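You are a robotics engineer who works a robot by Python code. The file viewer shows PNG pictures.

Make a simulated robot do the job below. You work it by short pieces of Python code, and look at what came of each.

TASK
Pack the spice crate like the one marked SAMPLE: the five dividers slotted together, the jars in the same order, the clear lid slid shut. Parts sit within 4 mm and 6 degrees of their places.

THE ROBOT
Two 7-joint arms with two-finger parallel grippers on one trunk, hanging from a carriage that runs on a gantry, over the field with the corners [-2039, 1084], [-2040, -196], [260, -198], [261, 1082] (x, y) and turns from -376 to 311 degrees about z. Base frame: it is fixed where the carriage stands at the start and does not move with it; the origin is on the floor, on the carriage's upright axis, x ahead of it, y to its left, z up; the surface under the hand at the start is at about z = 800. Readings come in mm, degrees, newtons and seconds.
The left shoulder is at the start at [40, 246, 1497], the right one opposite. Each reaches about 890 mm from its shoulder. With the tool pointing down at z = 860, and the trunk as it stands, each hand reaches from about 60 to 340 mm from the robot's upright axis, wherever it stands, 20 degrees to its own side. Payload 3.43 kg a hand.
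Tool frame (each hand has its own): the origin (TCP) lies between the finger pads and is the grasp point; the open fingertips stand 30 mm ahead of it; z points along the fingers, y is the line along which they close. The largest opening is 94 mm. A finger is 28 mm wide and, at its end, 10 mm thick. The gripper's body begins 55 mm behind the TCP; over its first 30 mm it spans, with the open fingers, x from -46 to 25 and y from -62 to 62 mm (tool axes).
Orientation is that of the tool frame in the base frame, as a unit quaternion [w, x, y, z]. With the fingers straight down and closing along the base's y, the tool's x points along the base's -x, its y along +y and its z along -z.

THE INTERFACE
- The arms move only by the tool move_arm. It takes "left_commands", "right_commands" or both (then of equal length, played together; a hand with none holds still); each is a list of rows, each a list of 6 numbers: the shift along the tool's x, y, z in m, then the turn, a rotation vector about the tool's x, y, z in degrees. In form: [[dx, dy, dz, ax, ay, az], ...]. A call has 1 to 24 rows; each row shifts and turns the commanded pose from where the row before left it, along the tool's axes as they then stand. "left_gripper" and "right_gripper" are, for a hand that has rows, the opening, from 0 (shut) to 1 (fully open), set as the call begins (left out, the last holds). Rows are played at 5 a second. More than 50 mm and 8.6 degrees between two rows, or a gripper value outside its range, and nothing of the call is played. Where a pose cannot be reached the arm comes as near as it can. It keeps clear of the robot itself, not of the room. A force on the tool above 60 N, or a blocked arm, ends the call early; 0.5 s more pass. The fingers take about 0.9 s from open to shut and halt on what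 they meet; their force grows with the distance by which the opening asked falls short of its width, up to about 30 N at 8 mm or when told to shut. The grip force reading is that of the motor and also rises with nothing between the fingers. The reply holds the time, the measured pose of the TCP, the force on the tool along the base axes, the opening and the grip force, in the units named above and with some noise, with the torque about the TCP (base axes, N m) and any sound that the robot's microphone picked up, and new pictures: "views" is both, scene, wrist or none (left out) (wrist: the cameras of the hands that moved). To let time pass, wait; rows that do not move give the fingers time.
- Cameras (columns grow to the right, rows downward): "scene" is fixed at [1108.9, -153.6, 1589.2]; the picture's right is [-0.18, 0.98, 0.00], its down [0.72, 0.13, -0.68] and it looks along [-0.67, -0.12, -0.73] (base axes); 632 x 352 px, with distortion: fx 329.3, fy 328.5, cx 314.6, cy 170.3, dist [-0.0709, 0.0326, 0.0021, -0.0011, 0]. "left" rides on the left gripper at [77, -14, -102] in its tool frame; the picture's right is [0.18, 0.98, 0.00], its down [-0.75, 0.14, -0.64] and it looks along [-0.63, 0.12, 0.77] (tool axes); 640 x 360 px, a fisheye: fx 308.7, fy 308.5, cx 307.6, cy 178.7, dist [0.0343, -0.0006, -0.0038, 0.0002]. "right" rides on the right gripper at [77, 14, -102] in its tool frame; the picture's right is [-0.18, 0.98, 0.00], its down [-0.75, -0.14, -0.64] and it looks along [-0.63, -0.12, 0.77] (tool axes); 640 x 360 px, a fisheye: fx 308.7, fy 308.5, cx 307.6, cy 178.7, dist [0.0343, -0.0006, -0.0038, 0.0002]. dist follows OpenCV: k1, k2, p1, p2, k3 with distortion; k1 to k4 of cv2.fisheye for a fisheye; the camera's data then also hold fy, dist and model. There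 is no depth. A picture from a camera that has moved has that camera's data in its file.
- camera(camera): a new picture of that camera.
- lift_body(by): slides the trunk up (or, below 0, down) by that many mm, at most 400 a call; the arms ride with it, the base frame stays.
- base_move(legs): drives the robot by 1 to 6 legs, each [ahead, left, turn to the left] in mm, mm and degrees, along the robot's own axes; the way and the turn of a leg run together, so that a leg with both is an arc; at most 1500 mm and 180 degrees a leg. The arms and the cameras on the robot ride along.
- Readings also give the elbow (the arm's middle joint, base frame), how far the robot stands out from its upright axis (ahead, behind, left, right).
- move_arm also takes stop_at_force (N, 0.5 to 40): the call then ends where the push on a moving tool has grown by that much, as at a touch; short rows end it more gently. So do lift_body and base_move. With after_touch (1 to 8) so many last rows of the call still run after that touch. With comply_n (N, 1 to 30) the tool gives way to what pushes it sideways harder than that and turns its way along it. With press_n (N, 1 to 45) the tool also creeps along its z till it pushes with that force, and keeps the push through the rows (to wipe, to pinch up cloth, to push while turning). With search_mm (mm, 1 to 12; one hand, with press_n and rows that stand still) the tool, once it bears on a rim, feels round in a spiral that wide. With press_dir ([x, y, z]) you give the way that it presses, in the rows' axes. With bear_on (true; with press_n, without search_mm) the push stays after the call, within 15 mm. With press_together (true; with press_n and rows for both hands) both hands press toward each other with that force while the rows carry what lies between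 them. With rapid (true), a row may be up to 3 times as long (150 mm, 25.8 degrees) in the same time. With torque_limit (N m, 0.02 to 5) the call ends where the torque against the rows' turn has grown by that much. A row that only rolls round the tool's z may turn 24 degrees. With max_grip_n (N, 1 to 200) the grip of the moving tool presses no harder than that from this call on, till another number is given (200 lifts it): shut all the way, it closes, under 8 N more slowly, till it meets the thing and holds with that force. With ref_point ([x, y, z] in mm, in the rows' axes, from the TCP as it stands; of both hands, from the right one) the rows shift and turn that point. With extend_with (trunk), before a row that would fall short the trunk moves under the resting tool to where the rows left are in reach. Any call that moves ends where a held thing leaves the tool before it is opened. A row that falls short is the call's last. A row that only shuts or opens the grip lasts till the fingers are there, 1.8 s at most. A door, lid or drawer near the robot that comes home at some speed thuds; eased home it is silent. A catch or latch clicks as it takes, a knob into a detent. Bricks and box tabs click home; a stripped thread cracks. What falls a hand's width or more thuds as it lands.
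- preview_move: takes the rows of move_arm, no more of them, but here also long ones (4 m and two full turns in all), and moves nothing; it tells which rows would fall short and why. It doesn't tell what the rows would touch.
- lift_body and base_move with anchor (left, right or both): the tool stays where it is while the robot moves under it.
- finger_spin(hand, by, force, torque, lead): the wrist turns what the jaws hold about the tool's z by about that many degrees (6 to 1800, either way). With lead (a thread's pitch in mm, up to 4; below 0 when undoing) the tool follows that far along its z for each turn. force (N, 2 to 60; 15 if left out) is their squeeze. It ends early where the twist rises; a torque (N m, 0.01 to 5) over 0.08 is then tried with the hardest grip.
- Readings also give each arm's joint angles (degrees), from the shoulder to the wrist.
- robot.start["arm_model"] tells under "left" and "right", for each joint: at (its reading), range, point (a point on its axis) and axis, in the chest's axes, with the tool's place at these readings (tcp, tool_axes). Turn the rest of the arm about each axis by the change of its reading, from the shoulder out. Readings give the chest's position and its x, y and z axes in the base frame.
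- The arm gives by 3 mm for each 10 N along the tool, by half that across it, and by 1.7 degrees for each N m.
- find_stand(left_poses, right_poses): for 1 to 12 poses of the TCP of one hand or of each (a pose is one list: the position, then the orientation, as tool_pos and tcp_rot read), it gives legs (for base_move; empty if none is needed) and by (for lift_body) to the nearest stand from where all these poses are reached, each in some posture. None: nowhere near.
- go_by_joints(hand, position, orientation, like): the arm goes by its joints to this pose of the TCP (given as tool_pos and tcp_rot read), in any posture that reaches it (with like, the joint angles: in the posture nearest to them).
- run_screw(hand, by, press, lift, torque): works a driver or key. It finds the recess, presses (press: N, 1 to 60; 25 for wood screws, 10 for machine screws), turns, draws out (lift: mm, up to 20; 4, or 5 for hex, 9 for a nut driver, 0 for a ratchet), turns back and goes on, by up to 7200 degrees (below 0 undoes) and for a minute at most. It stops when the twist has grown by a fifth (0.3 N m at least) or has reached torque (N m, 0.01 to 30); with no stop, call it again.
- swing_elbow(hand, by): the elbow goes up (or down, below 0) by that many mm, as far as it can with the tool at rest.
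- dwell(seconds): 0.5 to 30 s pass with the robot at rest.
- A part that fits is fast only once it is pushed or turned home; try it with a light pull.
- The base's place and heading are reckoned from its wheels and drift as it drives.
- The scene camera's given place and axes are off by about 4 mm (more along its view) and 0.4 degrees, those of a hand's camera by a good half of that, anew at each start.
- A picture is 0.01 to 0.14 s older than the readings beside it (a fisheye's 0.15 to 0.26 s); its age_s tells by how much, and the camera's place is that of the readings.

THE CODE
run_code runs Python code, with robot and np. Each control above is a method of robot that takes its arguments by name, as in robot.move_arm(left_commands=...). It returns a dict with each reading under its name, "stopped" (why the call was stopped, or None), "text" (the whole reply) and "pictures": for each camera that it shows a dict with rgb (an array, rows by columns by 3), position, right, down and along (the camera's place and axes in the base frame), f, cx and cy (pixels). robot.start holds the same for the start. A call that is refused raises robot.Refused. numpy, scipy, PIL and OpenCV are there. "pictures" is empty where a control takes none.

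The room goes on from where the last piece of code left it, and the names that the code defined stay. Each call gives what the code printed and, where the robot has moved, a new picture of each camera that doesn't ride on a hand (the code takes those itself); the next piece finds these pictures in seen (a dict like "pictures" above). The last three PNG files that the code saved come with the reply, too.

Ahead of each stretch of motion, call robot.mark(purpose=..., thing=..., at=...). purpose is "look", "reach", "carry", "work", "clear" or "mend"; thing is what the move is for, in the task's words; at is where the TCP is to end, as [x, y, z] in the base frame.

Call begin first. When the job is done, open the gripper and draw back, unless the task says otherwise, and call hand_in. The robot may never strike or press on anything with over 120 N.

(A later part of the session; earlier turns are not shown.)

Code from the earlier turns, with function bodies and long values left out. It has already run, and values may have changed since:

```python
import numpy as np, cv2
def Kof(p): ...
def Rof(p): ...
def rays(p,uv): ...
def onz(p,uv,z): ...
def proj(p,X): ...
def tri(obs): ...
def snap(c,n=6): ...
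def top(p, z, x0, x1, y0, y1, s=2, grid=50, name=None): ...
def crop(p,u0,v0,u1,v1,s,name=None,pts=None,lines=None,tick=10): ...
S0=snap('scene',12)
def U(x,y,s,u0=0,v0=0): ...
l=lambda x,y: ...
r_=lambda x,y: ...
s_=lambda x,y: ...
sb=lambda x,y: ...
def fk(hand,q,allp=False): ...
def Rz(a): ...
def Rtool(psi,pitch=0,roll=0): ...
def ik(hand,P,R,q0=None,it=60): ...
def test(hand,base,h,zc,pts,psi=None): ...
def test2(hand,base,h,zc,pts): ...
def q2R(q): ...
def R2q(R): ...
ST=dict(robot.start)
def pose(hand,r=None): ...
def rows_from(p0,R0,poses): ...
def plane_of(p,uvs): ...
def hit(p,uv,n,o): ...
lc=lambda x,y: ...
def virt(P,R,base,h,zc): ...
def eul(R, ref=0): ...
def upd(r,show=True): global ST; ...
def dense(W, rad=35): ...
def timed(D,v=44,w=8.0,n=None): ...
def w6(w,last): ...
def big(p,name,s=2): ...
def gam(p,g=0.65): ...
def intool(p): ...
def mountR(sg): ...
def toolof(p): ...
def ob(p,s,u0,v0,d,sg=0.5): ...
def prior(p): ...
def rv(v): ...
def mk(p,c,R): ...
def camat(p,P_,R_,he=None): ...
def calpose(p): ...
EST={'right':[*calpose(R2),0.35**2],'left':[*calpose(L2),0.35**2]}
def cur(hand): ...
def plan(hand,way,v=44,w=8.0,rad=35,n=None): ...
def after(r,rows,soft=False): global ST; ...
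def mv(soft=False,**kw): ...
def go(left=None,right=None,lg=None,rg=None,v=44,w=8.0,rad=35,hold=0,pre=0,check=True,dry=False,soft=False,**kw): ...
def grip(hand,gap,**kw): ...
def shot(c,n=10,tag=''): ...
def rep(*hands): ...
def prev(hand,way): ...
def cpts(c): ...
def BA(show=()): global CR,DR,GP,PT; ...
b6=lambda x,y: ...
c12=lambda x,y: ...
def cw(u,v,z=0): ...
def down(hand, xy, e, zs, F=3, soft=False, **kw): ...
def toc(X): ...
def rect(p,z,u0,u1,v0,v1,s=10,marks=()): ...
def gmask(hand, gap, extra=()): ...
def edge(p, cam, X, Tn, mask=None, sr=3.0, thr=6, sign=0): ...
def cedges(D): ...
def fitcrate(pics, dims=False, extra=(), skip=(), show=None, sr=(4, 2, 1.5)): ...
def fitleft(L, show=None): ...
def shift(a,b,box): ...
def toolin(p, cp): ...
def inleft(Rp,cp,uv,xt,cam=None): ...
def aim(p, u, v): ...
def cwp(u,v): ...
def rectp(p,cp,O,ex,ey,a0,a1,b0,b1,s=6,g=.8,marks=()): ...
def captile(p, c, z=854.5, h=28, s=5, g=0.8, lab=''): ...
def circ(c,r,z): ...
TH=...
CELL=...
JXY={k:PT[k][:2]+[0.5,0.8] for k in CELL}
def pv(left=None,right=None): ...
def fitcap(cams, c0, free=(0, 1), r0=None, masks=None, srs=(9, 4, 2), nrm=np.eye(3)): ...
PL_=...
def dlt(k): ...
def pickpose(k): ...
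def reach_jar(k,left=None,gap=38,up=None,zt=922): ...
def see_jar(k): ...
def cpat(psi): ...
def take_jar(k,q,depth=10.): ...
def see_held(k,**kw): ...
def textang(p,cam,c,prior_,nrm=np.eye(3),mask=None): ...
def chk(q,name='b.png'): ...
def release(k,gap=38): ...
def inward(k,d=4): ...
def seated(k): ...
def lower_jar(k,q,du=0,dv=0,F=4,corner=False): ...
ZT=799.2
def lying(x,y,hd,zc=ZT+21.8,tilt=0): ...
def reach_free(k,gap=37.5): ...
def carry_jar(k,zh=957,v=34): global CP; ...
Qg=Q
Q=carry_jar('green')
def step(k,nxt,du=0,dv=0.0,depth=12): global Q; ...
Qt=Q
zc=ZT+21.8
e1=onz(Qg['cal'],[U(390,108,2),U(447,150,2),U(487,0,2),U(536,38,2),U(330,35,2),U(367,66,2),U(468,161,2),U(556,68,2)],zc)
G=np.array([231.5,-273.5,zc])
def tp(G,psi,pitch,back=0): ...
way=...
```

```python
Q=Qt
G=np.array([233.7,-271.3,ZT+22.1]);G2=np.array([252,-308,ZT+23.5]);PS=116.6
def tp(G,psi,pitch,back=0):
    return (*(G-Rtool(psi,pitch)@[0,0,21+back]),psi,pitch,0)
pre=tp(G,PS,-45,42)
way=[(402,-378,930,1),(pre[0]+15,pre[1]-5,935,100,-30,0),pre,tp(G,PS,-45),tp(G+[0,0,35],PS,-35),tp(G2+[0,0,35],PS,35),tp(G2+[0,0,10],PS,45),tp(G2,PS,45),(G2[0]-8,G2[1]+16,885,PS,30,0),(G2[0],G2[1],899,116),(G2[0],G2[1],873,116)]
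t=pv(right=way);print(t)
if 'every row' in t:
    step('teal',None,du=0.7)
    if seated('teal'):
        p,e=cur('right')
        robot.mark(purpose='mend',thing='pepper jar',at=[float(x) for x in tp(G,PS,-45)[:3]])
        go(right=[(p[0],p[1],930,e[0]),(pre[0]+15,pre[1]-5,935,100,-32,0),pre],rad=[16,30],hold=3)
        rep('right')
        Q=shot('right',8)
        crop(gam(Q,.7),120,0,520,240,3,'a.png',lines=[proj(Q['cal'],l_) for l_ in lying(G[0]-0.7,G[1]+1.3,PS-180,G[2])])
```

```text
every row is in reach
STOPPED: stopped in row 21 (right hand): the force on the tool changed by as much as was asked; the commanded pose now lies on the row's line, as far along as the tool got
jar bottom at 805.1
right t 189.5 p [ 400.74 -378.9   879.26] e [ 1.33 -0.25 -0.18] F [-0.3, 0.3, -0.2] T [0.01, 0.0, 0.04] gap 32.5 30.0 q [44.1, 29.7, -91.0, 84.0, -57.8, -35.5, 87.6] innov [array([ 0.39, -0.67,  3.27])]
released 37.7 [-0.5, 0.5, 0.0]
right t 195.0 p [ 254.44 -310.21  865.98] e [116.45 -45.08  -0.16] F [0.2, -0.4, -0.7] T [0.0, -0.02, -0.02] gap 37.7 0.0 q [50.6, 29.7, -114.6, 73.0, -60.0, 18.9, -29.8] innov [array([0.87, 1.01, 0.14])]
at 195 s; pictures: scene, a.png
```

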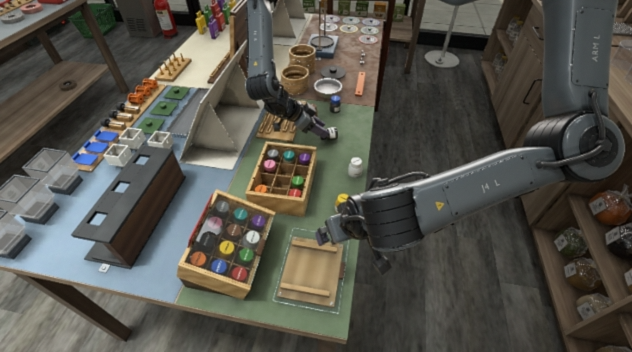

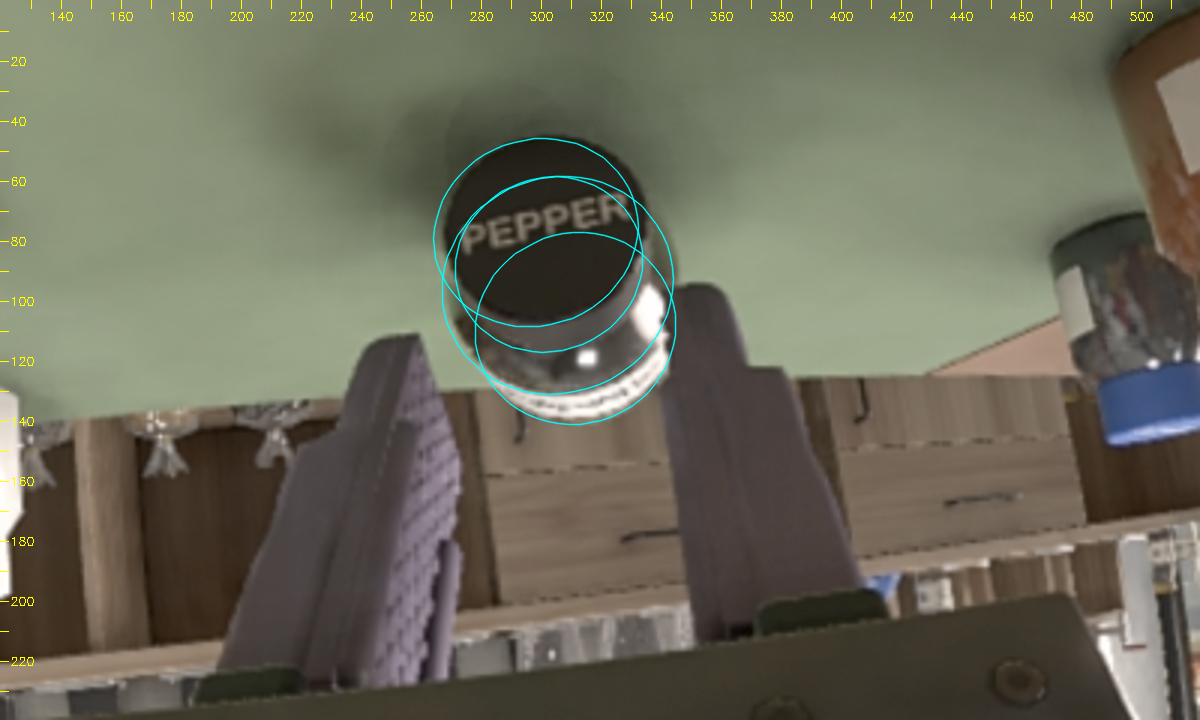

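```python
PS=115.8;G=G+Rtool(PS)@[0,0.7,0]
grip('right',62)
P=[(np.array(tp(G,PS,-45,b)[:3]),Rtool(PS,-45)) for b in (37.5,32.6,27.7,22.8,17.9,13,8.2,3.8,0)]
r=mv(right_commands=rows_from(*EST['right'][:2],P),stop_at_force=4)
rep('right')
if not r['stopped']:
    grip('right',0);rep('right')
Q=shot('right',8)
crop(gam(Q,.7),120,0,520,240,3,'a.png',lines=[proj(Q['cal'],l_) for l_ in lying(G[0]-0.7,G[1]+1.3,PS-180,G[2])])
```

```text
right t 198.2 p [ 239.13 -284.46  836.26] e [115.84 -45.1   -0.16] F [0.3, -0.3, -0.6] T [0.01, 0.0, 0.03] gap 61.9 0.0 q [46.0, 27.7, -115.1, 69.6, -56.5, 17.5, -30.3] innov [array([-0.81,  1.02,  0.22])]
right t 199.4 p [ 238.92 -284.29  836.26] e [115.78 -45.15  -0.2 ] F [-0.7, -0.2, -0.3] T [0.0, -0.01, -0.01] gap 42.5 29.5 q [46.0, 27.7, -115.1, 69.6, -56.5, 17.5, -30.3] innov [array([-0.49,  0.41,  0.01])]
at 199 s; pictures: scene, a.png
```

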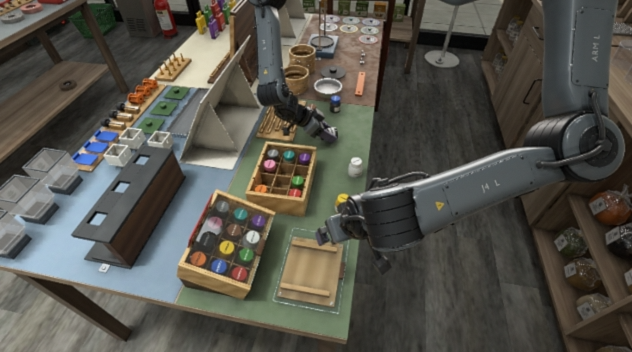

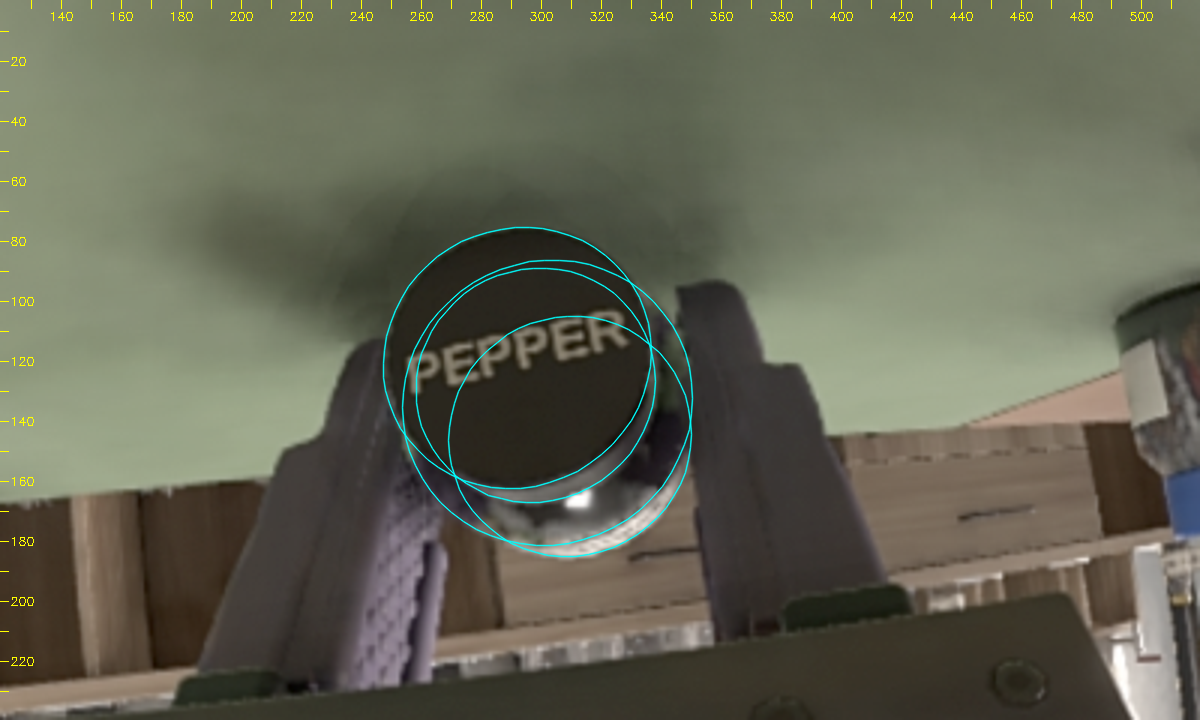

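```python
p,e=cur('right');Gc=p+EST['right'][1]@[0,0,21]
D=dense([np.r_[Gc,PS,-45,0],np.r_[Gc+[0,0,22],PS,-41,0],np.r_[G2+[0,0,26],PS,38,0],np.r_[G2+[0,0,11],PS,45,0]],[10,8])
T=timed(D,v=12,w=6.5)
P=[(t[:3]-Rtool(*t[3:])@[0,0,21],Rtool(*t[3:])) for t in T]
rows=rows_from(*EST['right'][:2],P)+[[0.]*6]*3
print(len(rows),robot.preview_move(right_commands=rows)['text'])
robot.mark(purpose='mend',thing='pepper jar',at=[float(x) for x in tp(G2,PS,45)[:3]])
r=mv(right_commands=rows);rep('right')
Q=shot('right',8);p,e=cur('right');Gc=p+EST['right'][1]@[0,0,21];print(Gc)
crop(gam(Q,.7),120,0,520,240,3,'a.png',lines=[proj(Q['cal'],circ(Gc,r_,Gc[2]+d)) for r_,d in ((16.7,32.1),(22,-20))])
S3=snap('scene',8);S3['cal']=mk(S3,S0['cal']['position'],Rof(S0['cal']))
crop(gam(S3,.7),300,105,360,155,16,'s.png',tick=5)
```

```text
20 every row is in reach
right t 203.5 p [ 245.2  -295.    847.27] e [115.83  45.08   0.31] F [-0.1, 0.4, -0.1] T [0.02, 0.0, 0.01] gap 42.5 29.5 q [43.8, 14.2, -147.8, 93.6, -18.4, -93.0, 0.1] innov [array([-0.44, -0.47, -1.65])]
[ 251.75 -308.35  832.44]
at 204 s; pictures: scene, a.png, s.png
```

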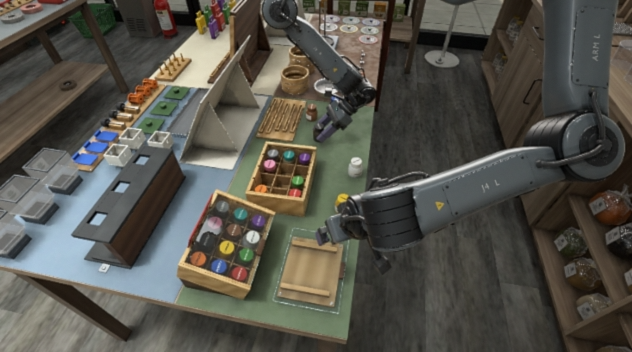

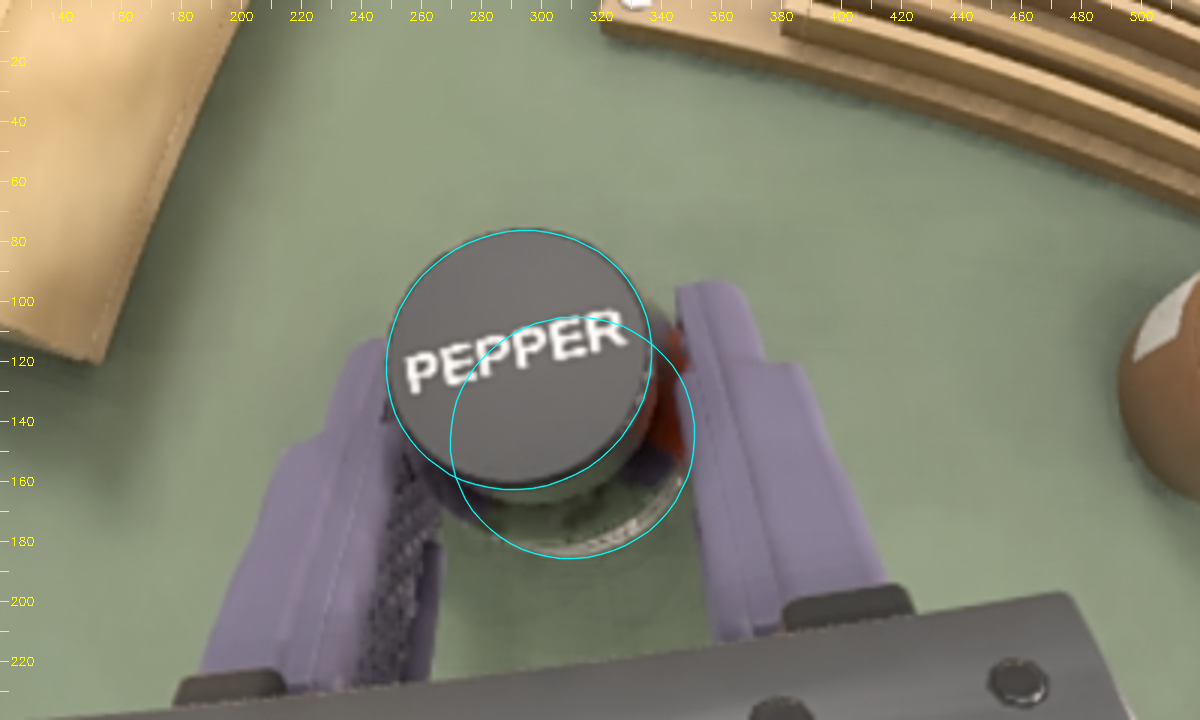

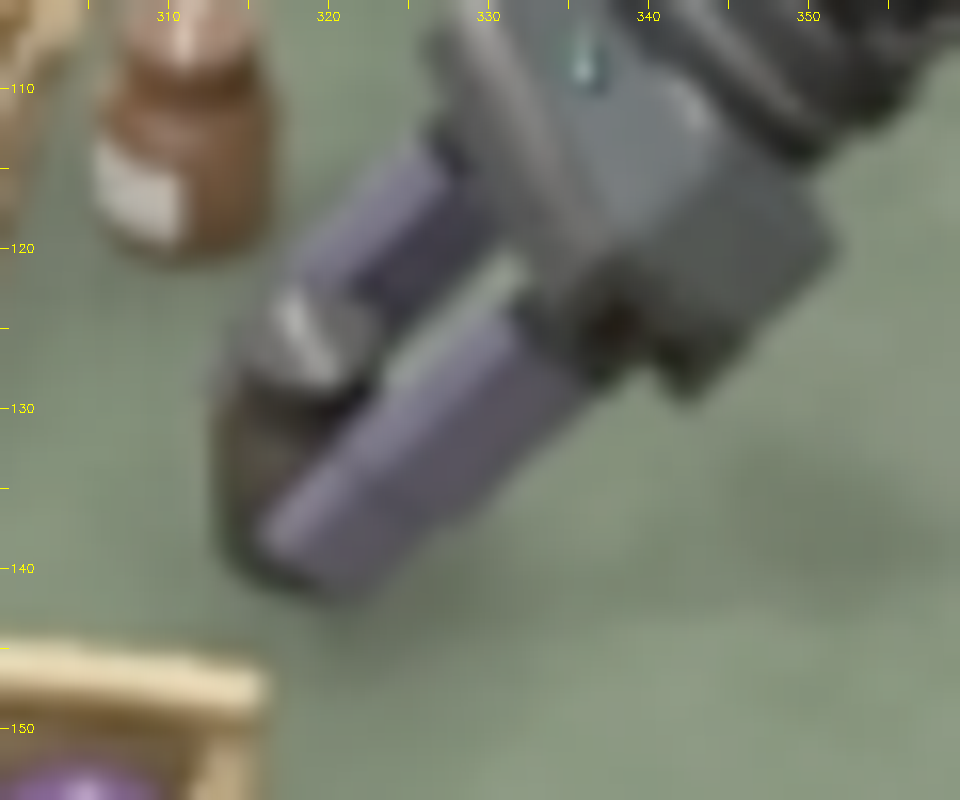

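```python
a=textang(dict(Q,tag='black'),Q['cal'],np.r_[Gc[:2],Gc[2]+32.1],209);print('text',a)
p,e=cur('right')
r=down('right',p,e,[p[2]-d for d in (3,6,8,9.5,11,12.5,14,15.5)],F=3.5);rep('right')
p,e=cur('right');Gc=p+EST['right'][1]@[0,0,21];print(Gc)
if r['stopped']:
    grip('right',54)
    JXY['black']=Gc[:2]+[0,0];TH['black']=a
    xy,pk=pickpose('black')
    robot.mark(purpose='mend',thing='pepper jar',at=[xy[0],xy[1],872.7])
    go(right=[(p[0],p[1],872,e[0],30,0),(xy[0],xy[1],899,pk,0,0)],rad=[20],hold=3,v=14,w=7)
    rep('right')
    Q=see_jar('black')
```

```text
text 208.72292960145705
STOPPED: stopped in row 7 (right hand): the force on the tool changed by as much as was asked; the commanded pose now lies on the row's line, as far along as the tool got
right t 205.4 p [ 244.28 -294.61  837.16] e [115.89  45.18   0.5 ] F [0.4, -0.2, 0.8] T [-0.01, 0.02, 0.01] gap 42.5 29.0 q [42.5, 13.1, -147.6, 90.8, -20.9, -91.8, 2.6] innov [array([-0.92,  0.39,  5.4 ])]
[ 250.9  -307.96  822.36]
right t 208.7 p [ 251.62 -307.75  899.17] e [118.77   0.08  -0.29] F [-0.6, 0.4, 0.5] T [-0.02, 0.01, 0.01] gap 54.4 0.1 q [55.7, 39.6, -124.5, 111.1, -41.1, -43.1, -13.6] innov [array([1.04, 0.3 , 0.25])]
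black cap [ 250.92 -305.97] moved [0.03 1.98] res 0.26 72 text 209.3 208.72292960145705
at 209 s; pictures: scene, j.png
```

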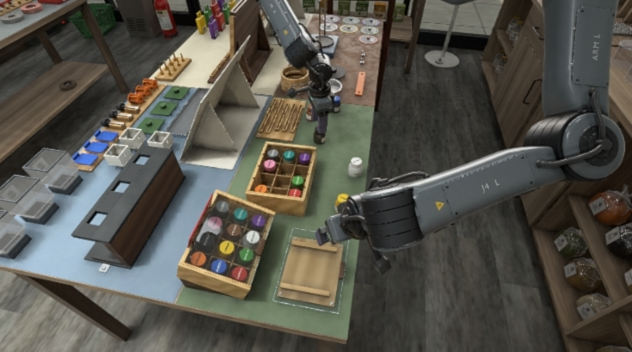

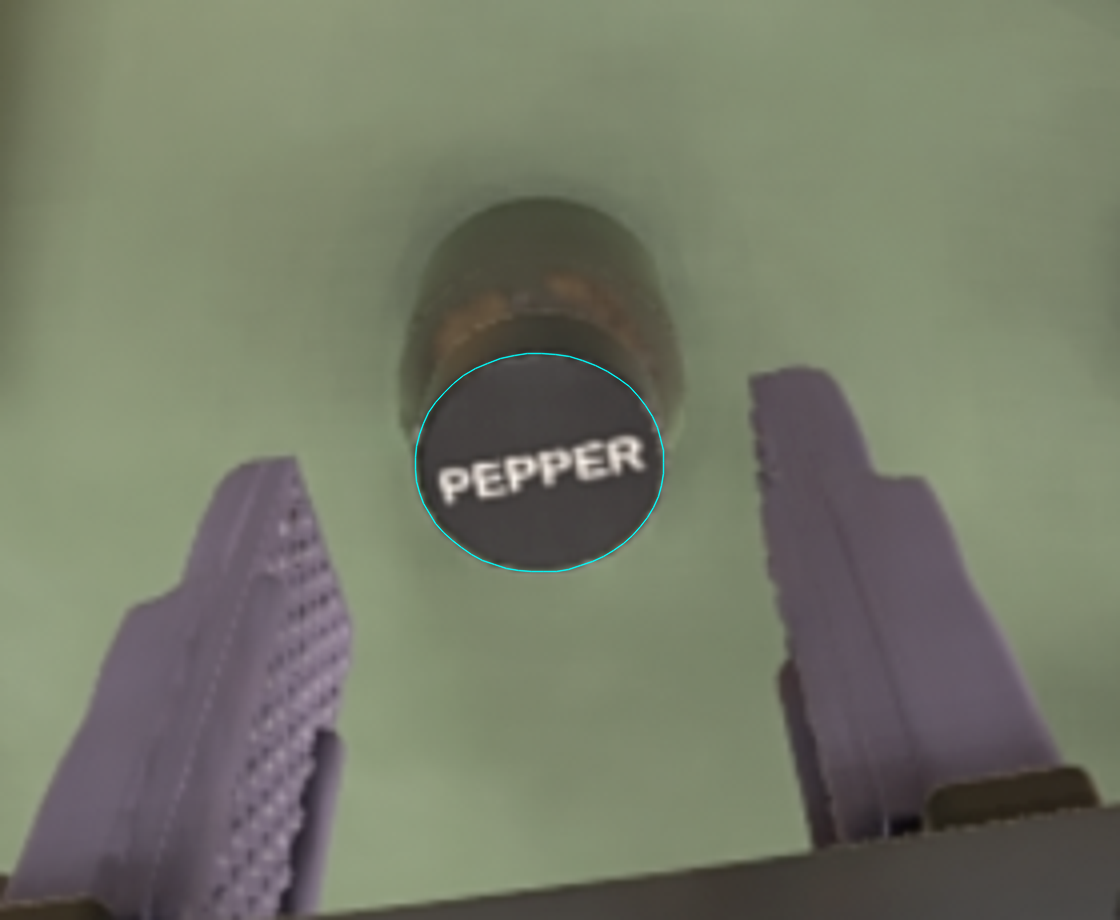

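```python
take_jar('black',Q,12.3)
Q=carry_jar('black',v=32);chk(Q)
```

```text
right t 210.9 p [ 250.93 -306.87  871.92] e [119.17  -0.17   0.03] F [-0.2, -0.1, 0.4] T [0.05, 0.01, 0.0] gap 32.8 29.8 q [53.1, 38.1, -125.5, 106.0, -35.8, -41.6, -18.2] innov [array([-0.19, -0.64, -0.46])]
STOPPED: stopped in row 10 (right hand): the held thing left the tool; the commanded pose is now the measured one
right t 213.2 p [ 366.04 -359.98  967.87] e [106.59  -0.12  -0.17] F [0.9, -0.1, -0.6] T [0.0, 0.04, -0.01] gap 0.0 23.1 q [64.7, 34.3, -110.8, 107.5, -61.6, -29.9, 7.8] innov [array([-135.93,   64.72,   10.87])]
time_s: 213.2
left_tool_pos: [724.2, -170.3, 985.9]
left_tcp_rot: [0.057, 0.942, 0.255, -0.209]
left_ft_force: [-0.4, -0.2, 0.0]
left_torque: [-0.02, -0.02, 0.0]
left_finger_gap: 93.9
left_grasp_force: 0.1
left_joint angles: [30.3, 39.5, -41.6, 78.5, -80.2, -15.9, 1.2]
left_elbow: [704.5, 143.9, 1272.3]
right_tool_pos: [365.9, -361.0, 967.4]
right_tcp_rot: [0.001, 0.802, -0.598, -0.002]
right_ft_force: [0.9, -0.1, -0.6]
right_torque: [0.0, 0.04, -0.01]
right_finger_gap: 0.0
right_grasp_force: 23.1
right_joint angles: [64.7, 34.3, -110.8, 107.5, -61.6, -29.9, 7.8]
right_elbow: [174.5, -534.3, 1357.6]
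right joints allow a turn about the tool's z of: [170.0, -190.0]
trunk travel left (down, up): [-649.0, 132.0]
robot x, y, heading: [251.7, -29.2, -45.3]
stands out: [517.0, 94.0, 528.0, 487.0]
chest position: [253.0, -28.6, 1496.3]
chest axes: [[0.7051, -0.7091, 0.0003], [0.7091, 0.7051, 0.0001], [-0.0003, 0.0001, 1.0]]
stopped in row 10 (right hand): the held thing left the tool; the commanded pose is now the measured one
Traceback (most recent call last):
  File "code78", line 3, in <module>
    Q=carry_jar('black',v=32);chk(Q)
  File "code70", line 13, in carry_jar
    if r['stopped']: print(r['text']);raise RuntimeError('carry stopped')
                                      ^^^^^^^^^^^^^^^^^^^^^^^^^^^^^^^^^^^
RuntimeError: carry stopped
at 213 s; pictures: scene
```

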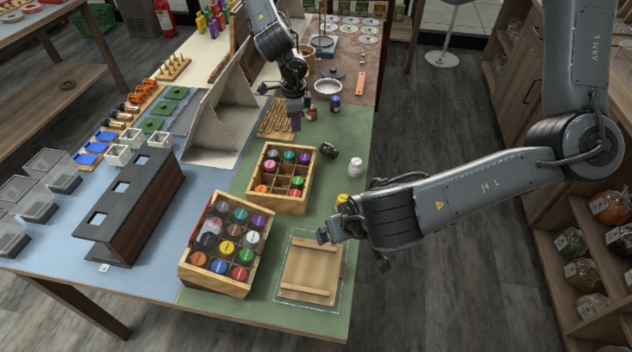

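```python
Qs2=shot('right',4)
robot.mark(purpose='mend',thing='pepper jar',at=[366,-360,968])
r=after(robot.dwell(seconds=0.6),{},True);print([k for k in r.keys() if 'left' not in k and 'right' not in k])
EST['right'][2]=0.3
Q=shot('right',10);big(gam(Q,.8),'r.png');big(gam(Qs2,.8),'q.png')
S3=snap('scene',8);S3['cal']=mk(S3,S0['cal']['position'],Rof(S0['cal']))
crop(S3,240,85,385,225,7,'s.png')
```

```text
['stopped', 'text', 'time_s', 'robot x, y, heading', 'stands out', 'chest position', 'chest axes', 'pictures']
at 214 s; pictures: scene, r.png, q.png, s.png
```

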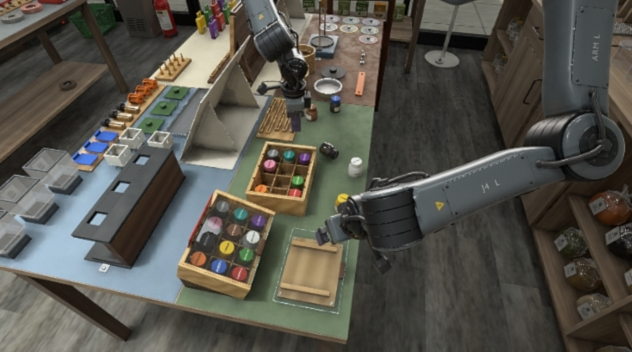

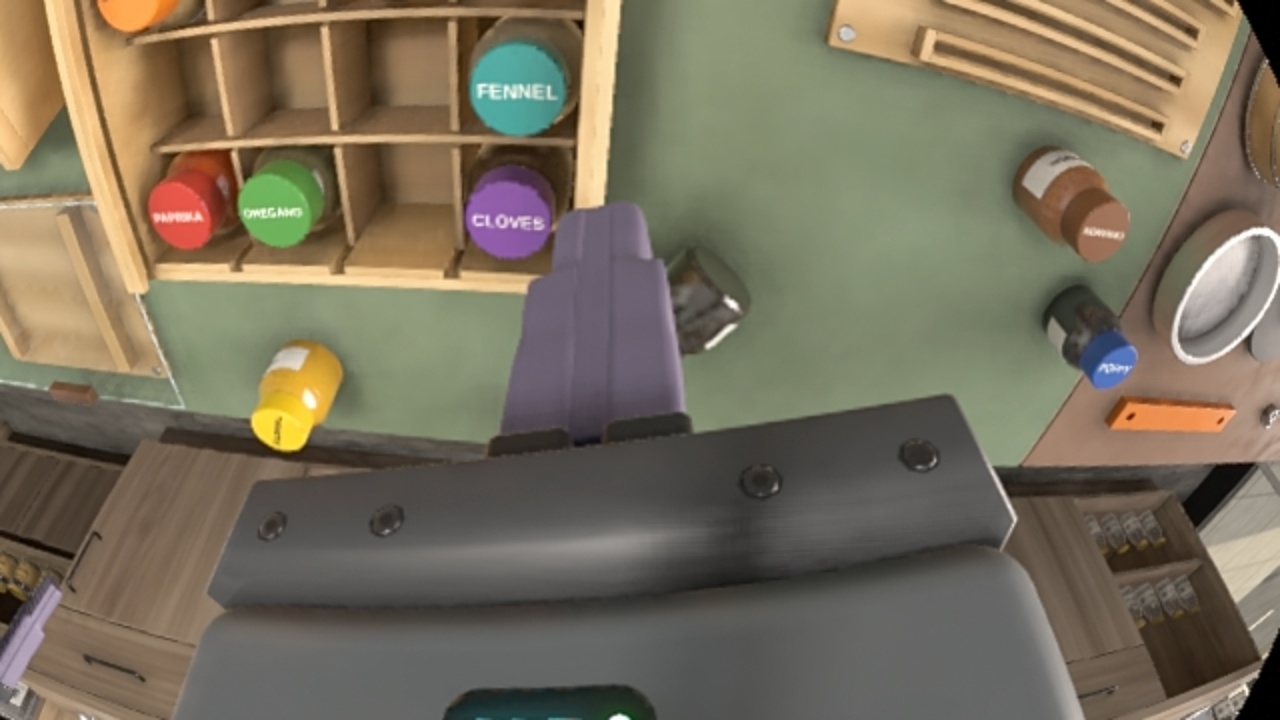

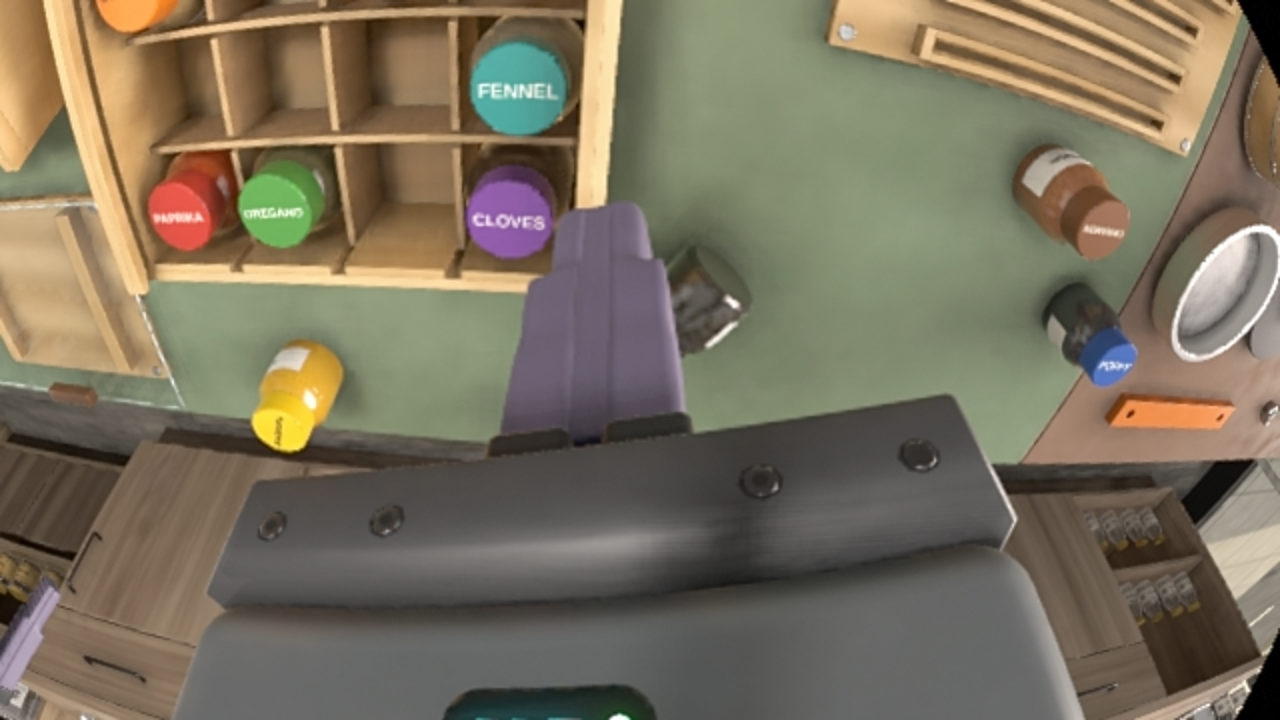

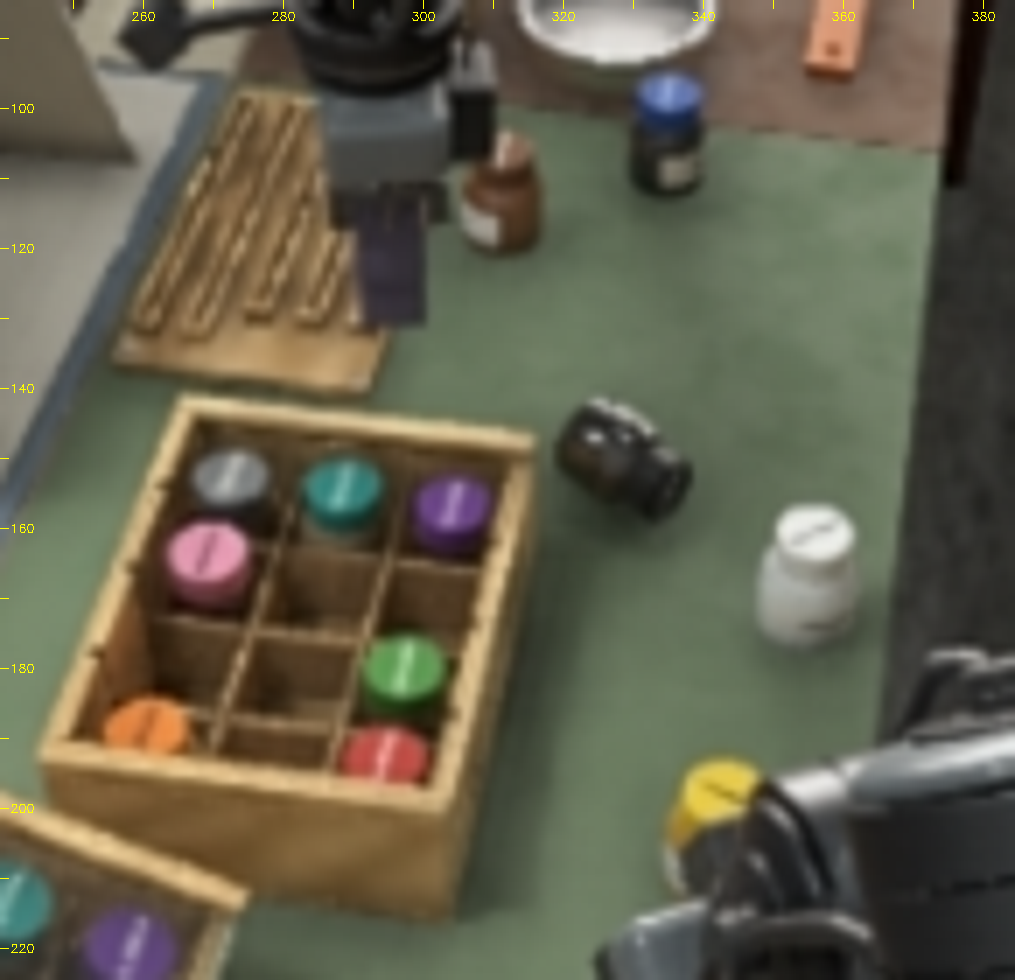

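```python
Ql=Q
JXY['white']=np.array([385.6,-166.5])
xy,pk=pickpose('white');print(xy,pk)
Q=reach_free('white')
Qw=Q;big(gam(Q,.8),'r.png')
```

```text
[ 385.6 -166.5] 41.999999999999986
right t 216.6 p [ 386.78 -167.07  898.73] e [42.14  0.08 -0.11] F [-0.4, -0.3, 0.3] T [0.03, -0.01, 0.03] gap 37.9 0.0 q [41.5, 11.1, -104.3, 93.5, -67.0, -48.6, 80.9] innov [array([ 1.36, -0.65, -0.31])]
white cap [ 387.75 -165.64] moved [2.15 0.86] res 0.51 59 text 132.7 132
at 217 s; pictures: scene, j.png, r.png
```

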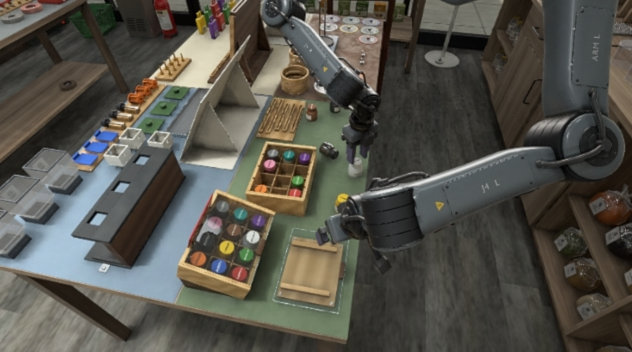

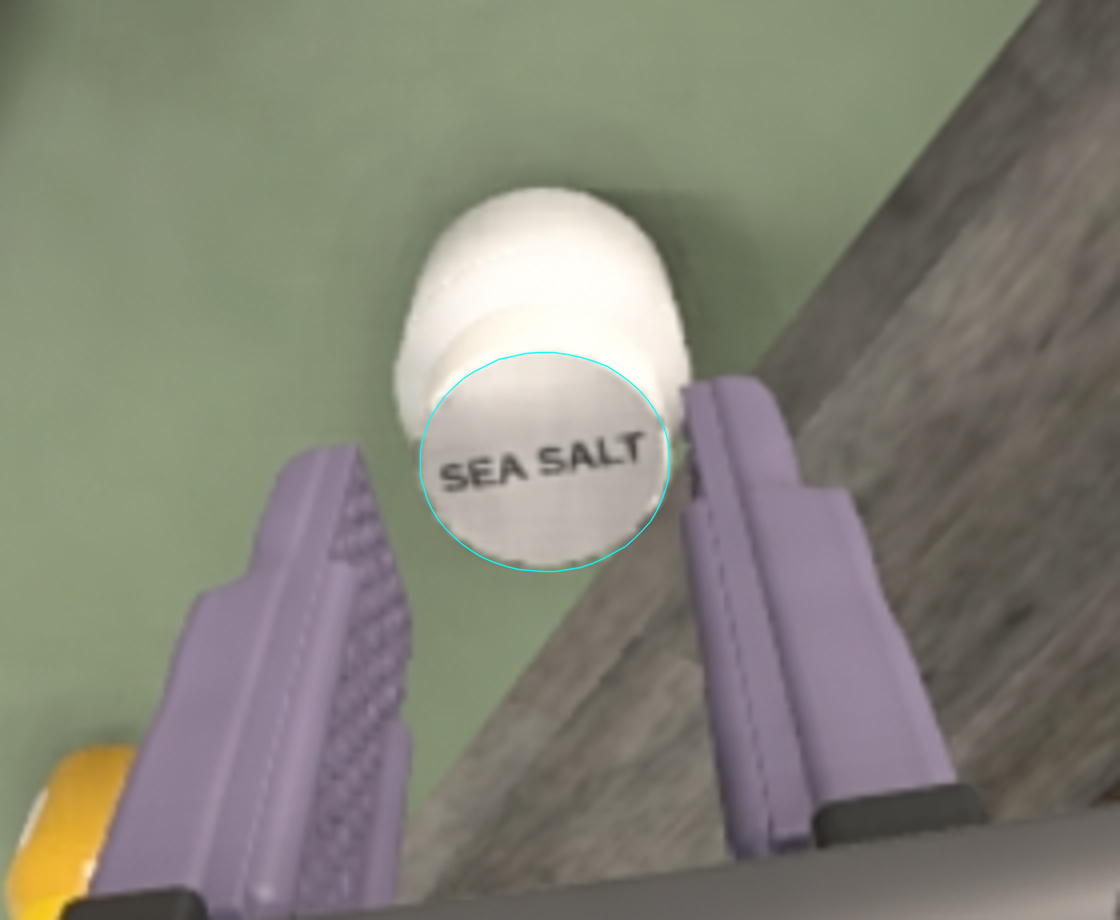

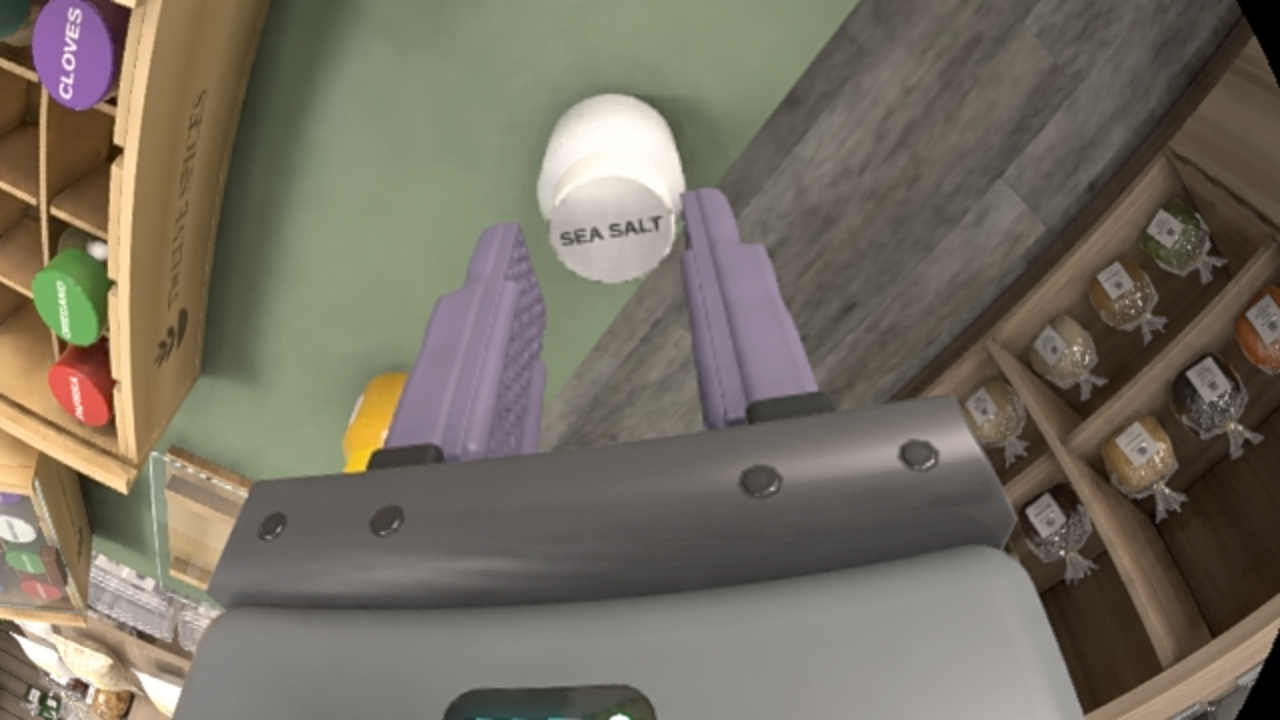

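```python
import inspect
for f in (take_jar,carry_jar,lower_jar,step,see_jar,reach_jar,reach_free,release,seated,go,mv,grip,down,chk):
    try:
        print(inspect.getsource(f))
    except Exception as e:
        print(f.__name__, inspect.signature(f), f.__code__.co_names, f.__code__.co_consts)
print(Q if not isinstance(Q,dict) else {k:(v if np.size(v)<10 else '...') for k,v in Q.items() if not isinstance(v,dict)})
print(CELL,JXY,TH,PL_)
rep('right');rep('left')
```

```text
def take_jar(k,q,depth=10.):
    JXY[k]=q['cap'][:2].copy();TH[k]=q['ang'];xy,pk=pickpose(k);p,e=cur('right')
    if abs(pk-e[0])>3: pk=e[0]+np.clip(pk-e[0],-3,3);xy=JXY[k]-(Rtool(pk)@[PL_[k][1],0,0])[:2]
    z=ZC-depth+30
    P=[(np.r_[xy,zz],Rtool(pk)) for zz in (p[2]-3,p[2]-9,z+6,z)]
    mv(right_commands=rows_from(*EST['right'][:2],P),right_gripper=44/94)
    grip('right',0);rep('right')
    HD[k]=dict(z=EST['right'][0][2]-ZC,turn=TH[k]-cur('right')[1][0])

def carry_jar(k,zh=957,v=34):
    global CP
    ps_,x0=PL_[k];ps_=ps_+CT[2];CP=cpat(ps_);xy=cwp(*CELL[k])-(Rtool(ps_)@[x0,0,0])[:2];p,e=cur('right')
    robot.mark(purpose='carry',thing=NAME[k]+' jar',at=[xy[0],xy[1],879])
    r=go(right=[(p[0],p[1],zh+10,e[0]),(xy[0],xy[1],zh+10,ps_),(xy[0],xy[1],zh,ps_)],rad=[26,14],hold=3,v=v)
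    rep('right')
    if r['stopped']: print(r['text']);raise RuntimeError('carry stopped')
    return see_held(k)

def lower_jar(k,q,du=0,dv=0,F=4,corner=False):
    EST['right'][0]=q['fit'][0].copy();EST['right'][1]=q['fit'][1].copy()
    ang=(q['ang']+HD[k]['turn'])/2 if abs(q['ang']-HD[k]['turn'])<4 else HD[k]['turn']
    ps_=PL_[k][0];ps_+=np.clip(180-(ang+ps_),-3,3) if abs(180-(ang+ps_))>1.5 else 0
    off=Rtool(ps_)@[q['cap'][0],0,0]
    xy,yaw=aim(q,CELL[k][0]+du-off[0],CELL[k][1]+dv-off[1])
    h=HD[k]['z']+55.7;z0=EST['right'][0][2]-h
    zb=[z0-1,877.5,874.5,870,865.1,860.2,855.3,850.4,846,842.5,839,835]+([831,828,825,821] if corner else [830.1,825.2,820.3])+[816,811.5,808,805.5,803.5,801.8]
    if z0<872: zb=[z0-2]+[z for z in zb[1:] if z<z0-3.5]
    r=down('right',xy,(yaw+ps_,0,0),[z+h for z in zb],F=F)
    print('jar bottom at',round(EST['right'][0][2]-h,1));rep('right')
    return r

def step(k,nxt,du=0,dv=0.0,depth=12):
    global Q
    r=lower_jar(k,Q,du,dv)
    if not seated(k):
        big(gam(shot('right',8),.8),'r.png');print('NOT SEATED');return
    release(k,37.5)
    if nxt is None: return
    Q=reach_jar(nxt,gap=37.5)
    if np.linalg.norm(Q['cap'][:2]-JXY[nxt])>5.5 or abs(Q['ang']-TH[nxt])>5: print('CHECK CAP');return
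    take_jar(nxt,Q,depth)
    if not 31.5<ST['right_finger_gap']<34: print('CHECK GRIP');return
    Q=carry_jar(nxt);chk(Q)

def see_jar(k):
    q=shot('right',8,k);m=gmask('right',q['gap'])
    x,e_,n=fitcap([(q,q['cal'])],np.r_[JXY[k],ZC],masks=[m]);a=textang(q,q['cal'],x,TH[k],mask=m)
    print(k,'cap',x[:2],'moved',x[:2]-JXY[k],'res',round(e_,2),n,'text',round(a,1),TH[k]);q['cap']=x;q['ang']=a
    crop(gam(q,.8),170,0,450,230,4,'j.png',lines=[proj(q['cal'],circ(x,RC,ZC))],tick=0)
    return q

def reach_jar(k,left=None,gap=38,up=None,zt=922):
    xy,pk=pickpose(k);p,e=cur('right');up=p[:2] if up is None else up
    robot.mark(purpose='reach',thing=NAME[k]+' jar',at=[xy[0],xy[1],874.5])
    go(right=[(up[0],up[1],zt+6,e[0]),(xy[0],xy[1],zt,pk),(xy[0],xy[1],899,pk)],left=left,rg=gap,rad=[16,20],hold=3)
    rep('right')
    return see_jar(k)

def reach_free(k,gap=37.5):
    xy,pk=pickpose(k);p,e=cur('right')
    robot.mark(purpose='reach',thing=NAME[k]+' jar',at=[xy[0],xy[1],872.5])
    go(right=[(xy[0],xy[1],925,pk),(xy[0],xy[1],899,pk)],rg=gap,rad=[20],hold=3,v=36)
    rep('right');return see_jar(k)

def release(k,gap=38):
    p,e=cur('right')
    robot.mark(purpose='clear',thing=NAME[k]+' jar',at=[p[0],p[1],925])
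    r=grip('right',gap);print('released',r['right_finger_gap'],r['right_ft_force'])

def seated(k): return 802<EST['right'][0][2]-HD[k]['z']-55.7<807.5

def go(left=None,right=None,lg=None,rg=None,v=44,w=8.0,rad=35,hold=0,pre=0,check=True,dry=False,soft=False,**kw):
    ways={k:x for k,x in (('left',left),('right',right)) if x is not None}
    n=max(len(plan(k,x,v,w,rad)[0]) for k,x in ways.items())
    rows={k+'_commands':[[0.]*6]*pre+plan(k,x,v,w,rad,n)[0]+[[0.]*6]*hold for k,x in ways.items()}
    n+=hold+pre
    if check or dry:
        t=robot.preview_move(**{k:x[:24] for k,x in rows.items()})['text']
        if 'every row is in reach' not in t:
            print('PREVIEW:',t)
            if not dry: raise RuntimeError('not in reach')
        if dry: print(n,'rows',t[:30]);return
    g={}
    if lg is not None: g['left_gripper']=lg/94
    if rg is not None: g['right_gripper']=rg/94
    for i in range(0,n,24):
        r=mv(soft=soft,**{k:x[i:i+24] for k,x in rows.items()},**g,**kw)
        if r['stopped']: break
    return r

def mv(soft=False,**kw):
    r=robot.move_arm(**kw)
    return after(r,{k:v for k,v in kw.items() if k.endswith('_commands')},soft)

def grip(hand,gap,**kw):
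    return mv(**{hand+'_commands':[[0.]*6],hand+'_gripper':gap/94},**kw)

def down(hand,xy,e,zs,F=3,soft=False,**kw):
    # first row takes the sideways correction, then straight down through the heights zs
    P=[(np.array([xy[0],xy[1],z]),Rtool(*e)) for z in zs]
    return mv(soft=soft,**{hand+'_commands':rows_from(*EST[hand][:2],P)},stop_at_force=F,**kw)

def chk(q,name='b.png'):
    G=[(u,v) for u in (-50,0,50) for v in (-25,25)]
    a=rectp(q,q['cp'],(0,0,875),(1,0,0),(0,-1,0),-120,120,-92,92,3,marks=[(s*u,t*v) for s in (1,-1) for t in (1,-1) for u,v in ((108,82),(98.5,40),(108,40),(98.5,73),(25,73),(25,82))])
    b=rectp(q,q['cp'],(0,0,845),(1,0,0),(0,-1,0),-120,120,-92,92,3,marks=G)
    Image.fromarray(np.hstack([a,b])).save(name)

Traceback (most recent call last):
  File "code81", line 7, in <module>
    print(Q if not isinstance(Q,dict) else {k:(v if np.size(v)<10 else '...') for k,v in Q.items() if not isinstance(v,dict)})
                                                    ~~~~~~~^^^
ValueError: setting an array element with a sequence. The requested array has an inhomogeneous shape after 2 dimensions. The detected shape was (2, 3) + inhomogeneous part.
at 217 s; pictures: none, as the robot has not moved
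```

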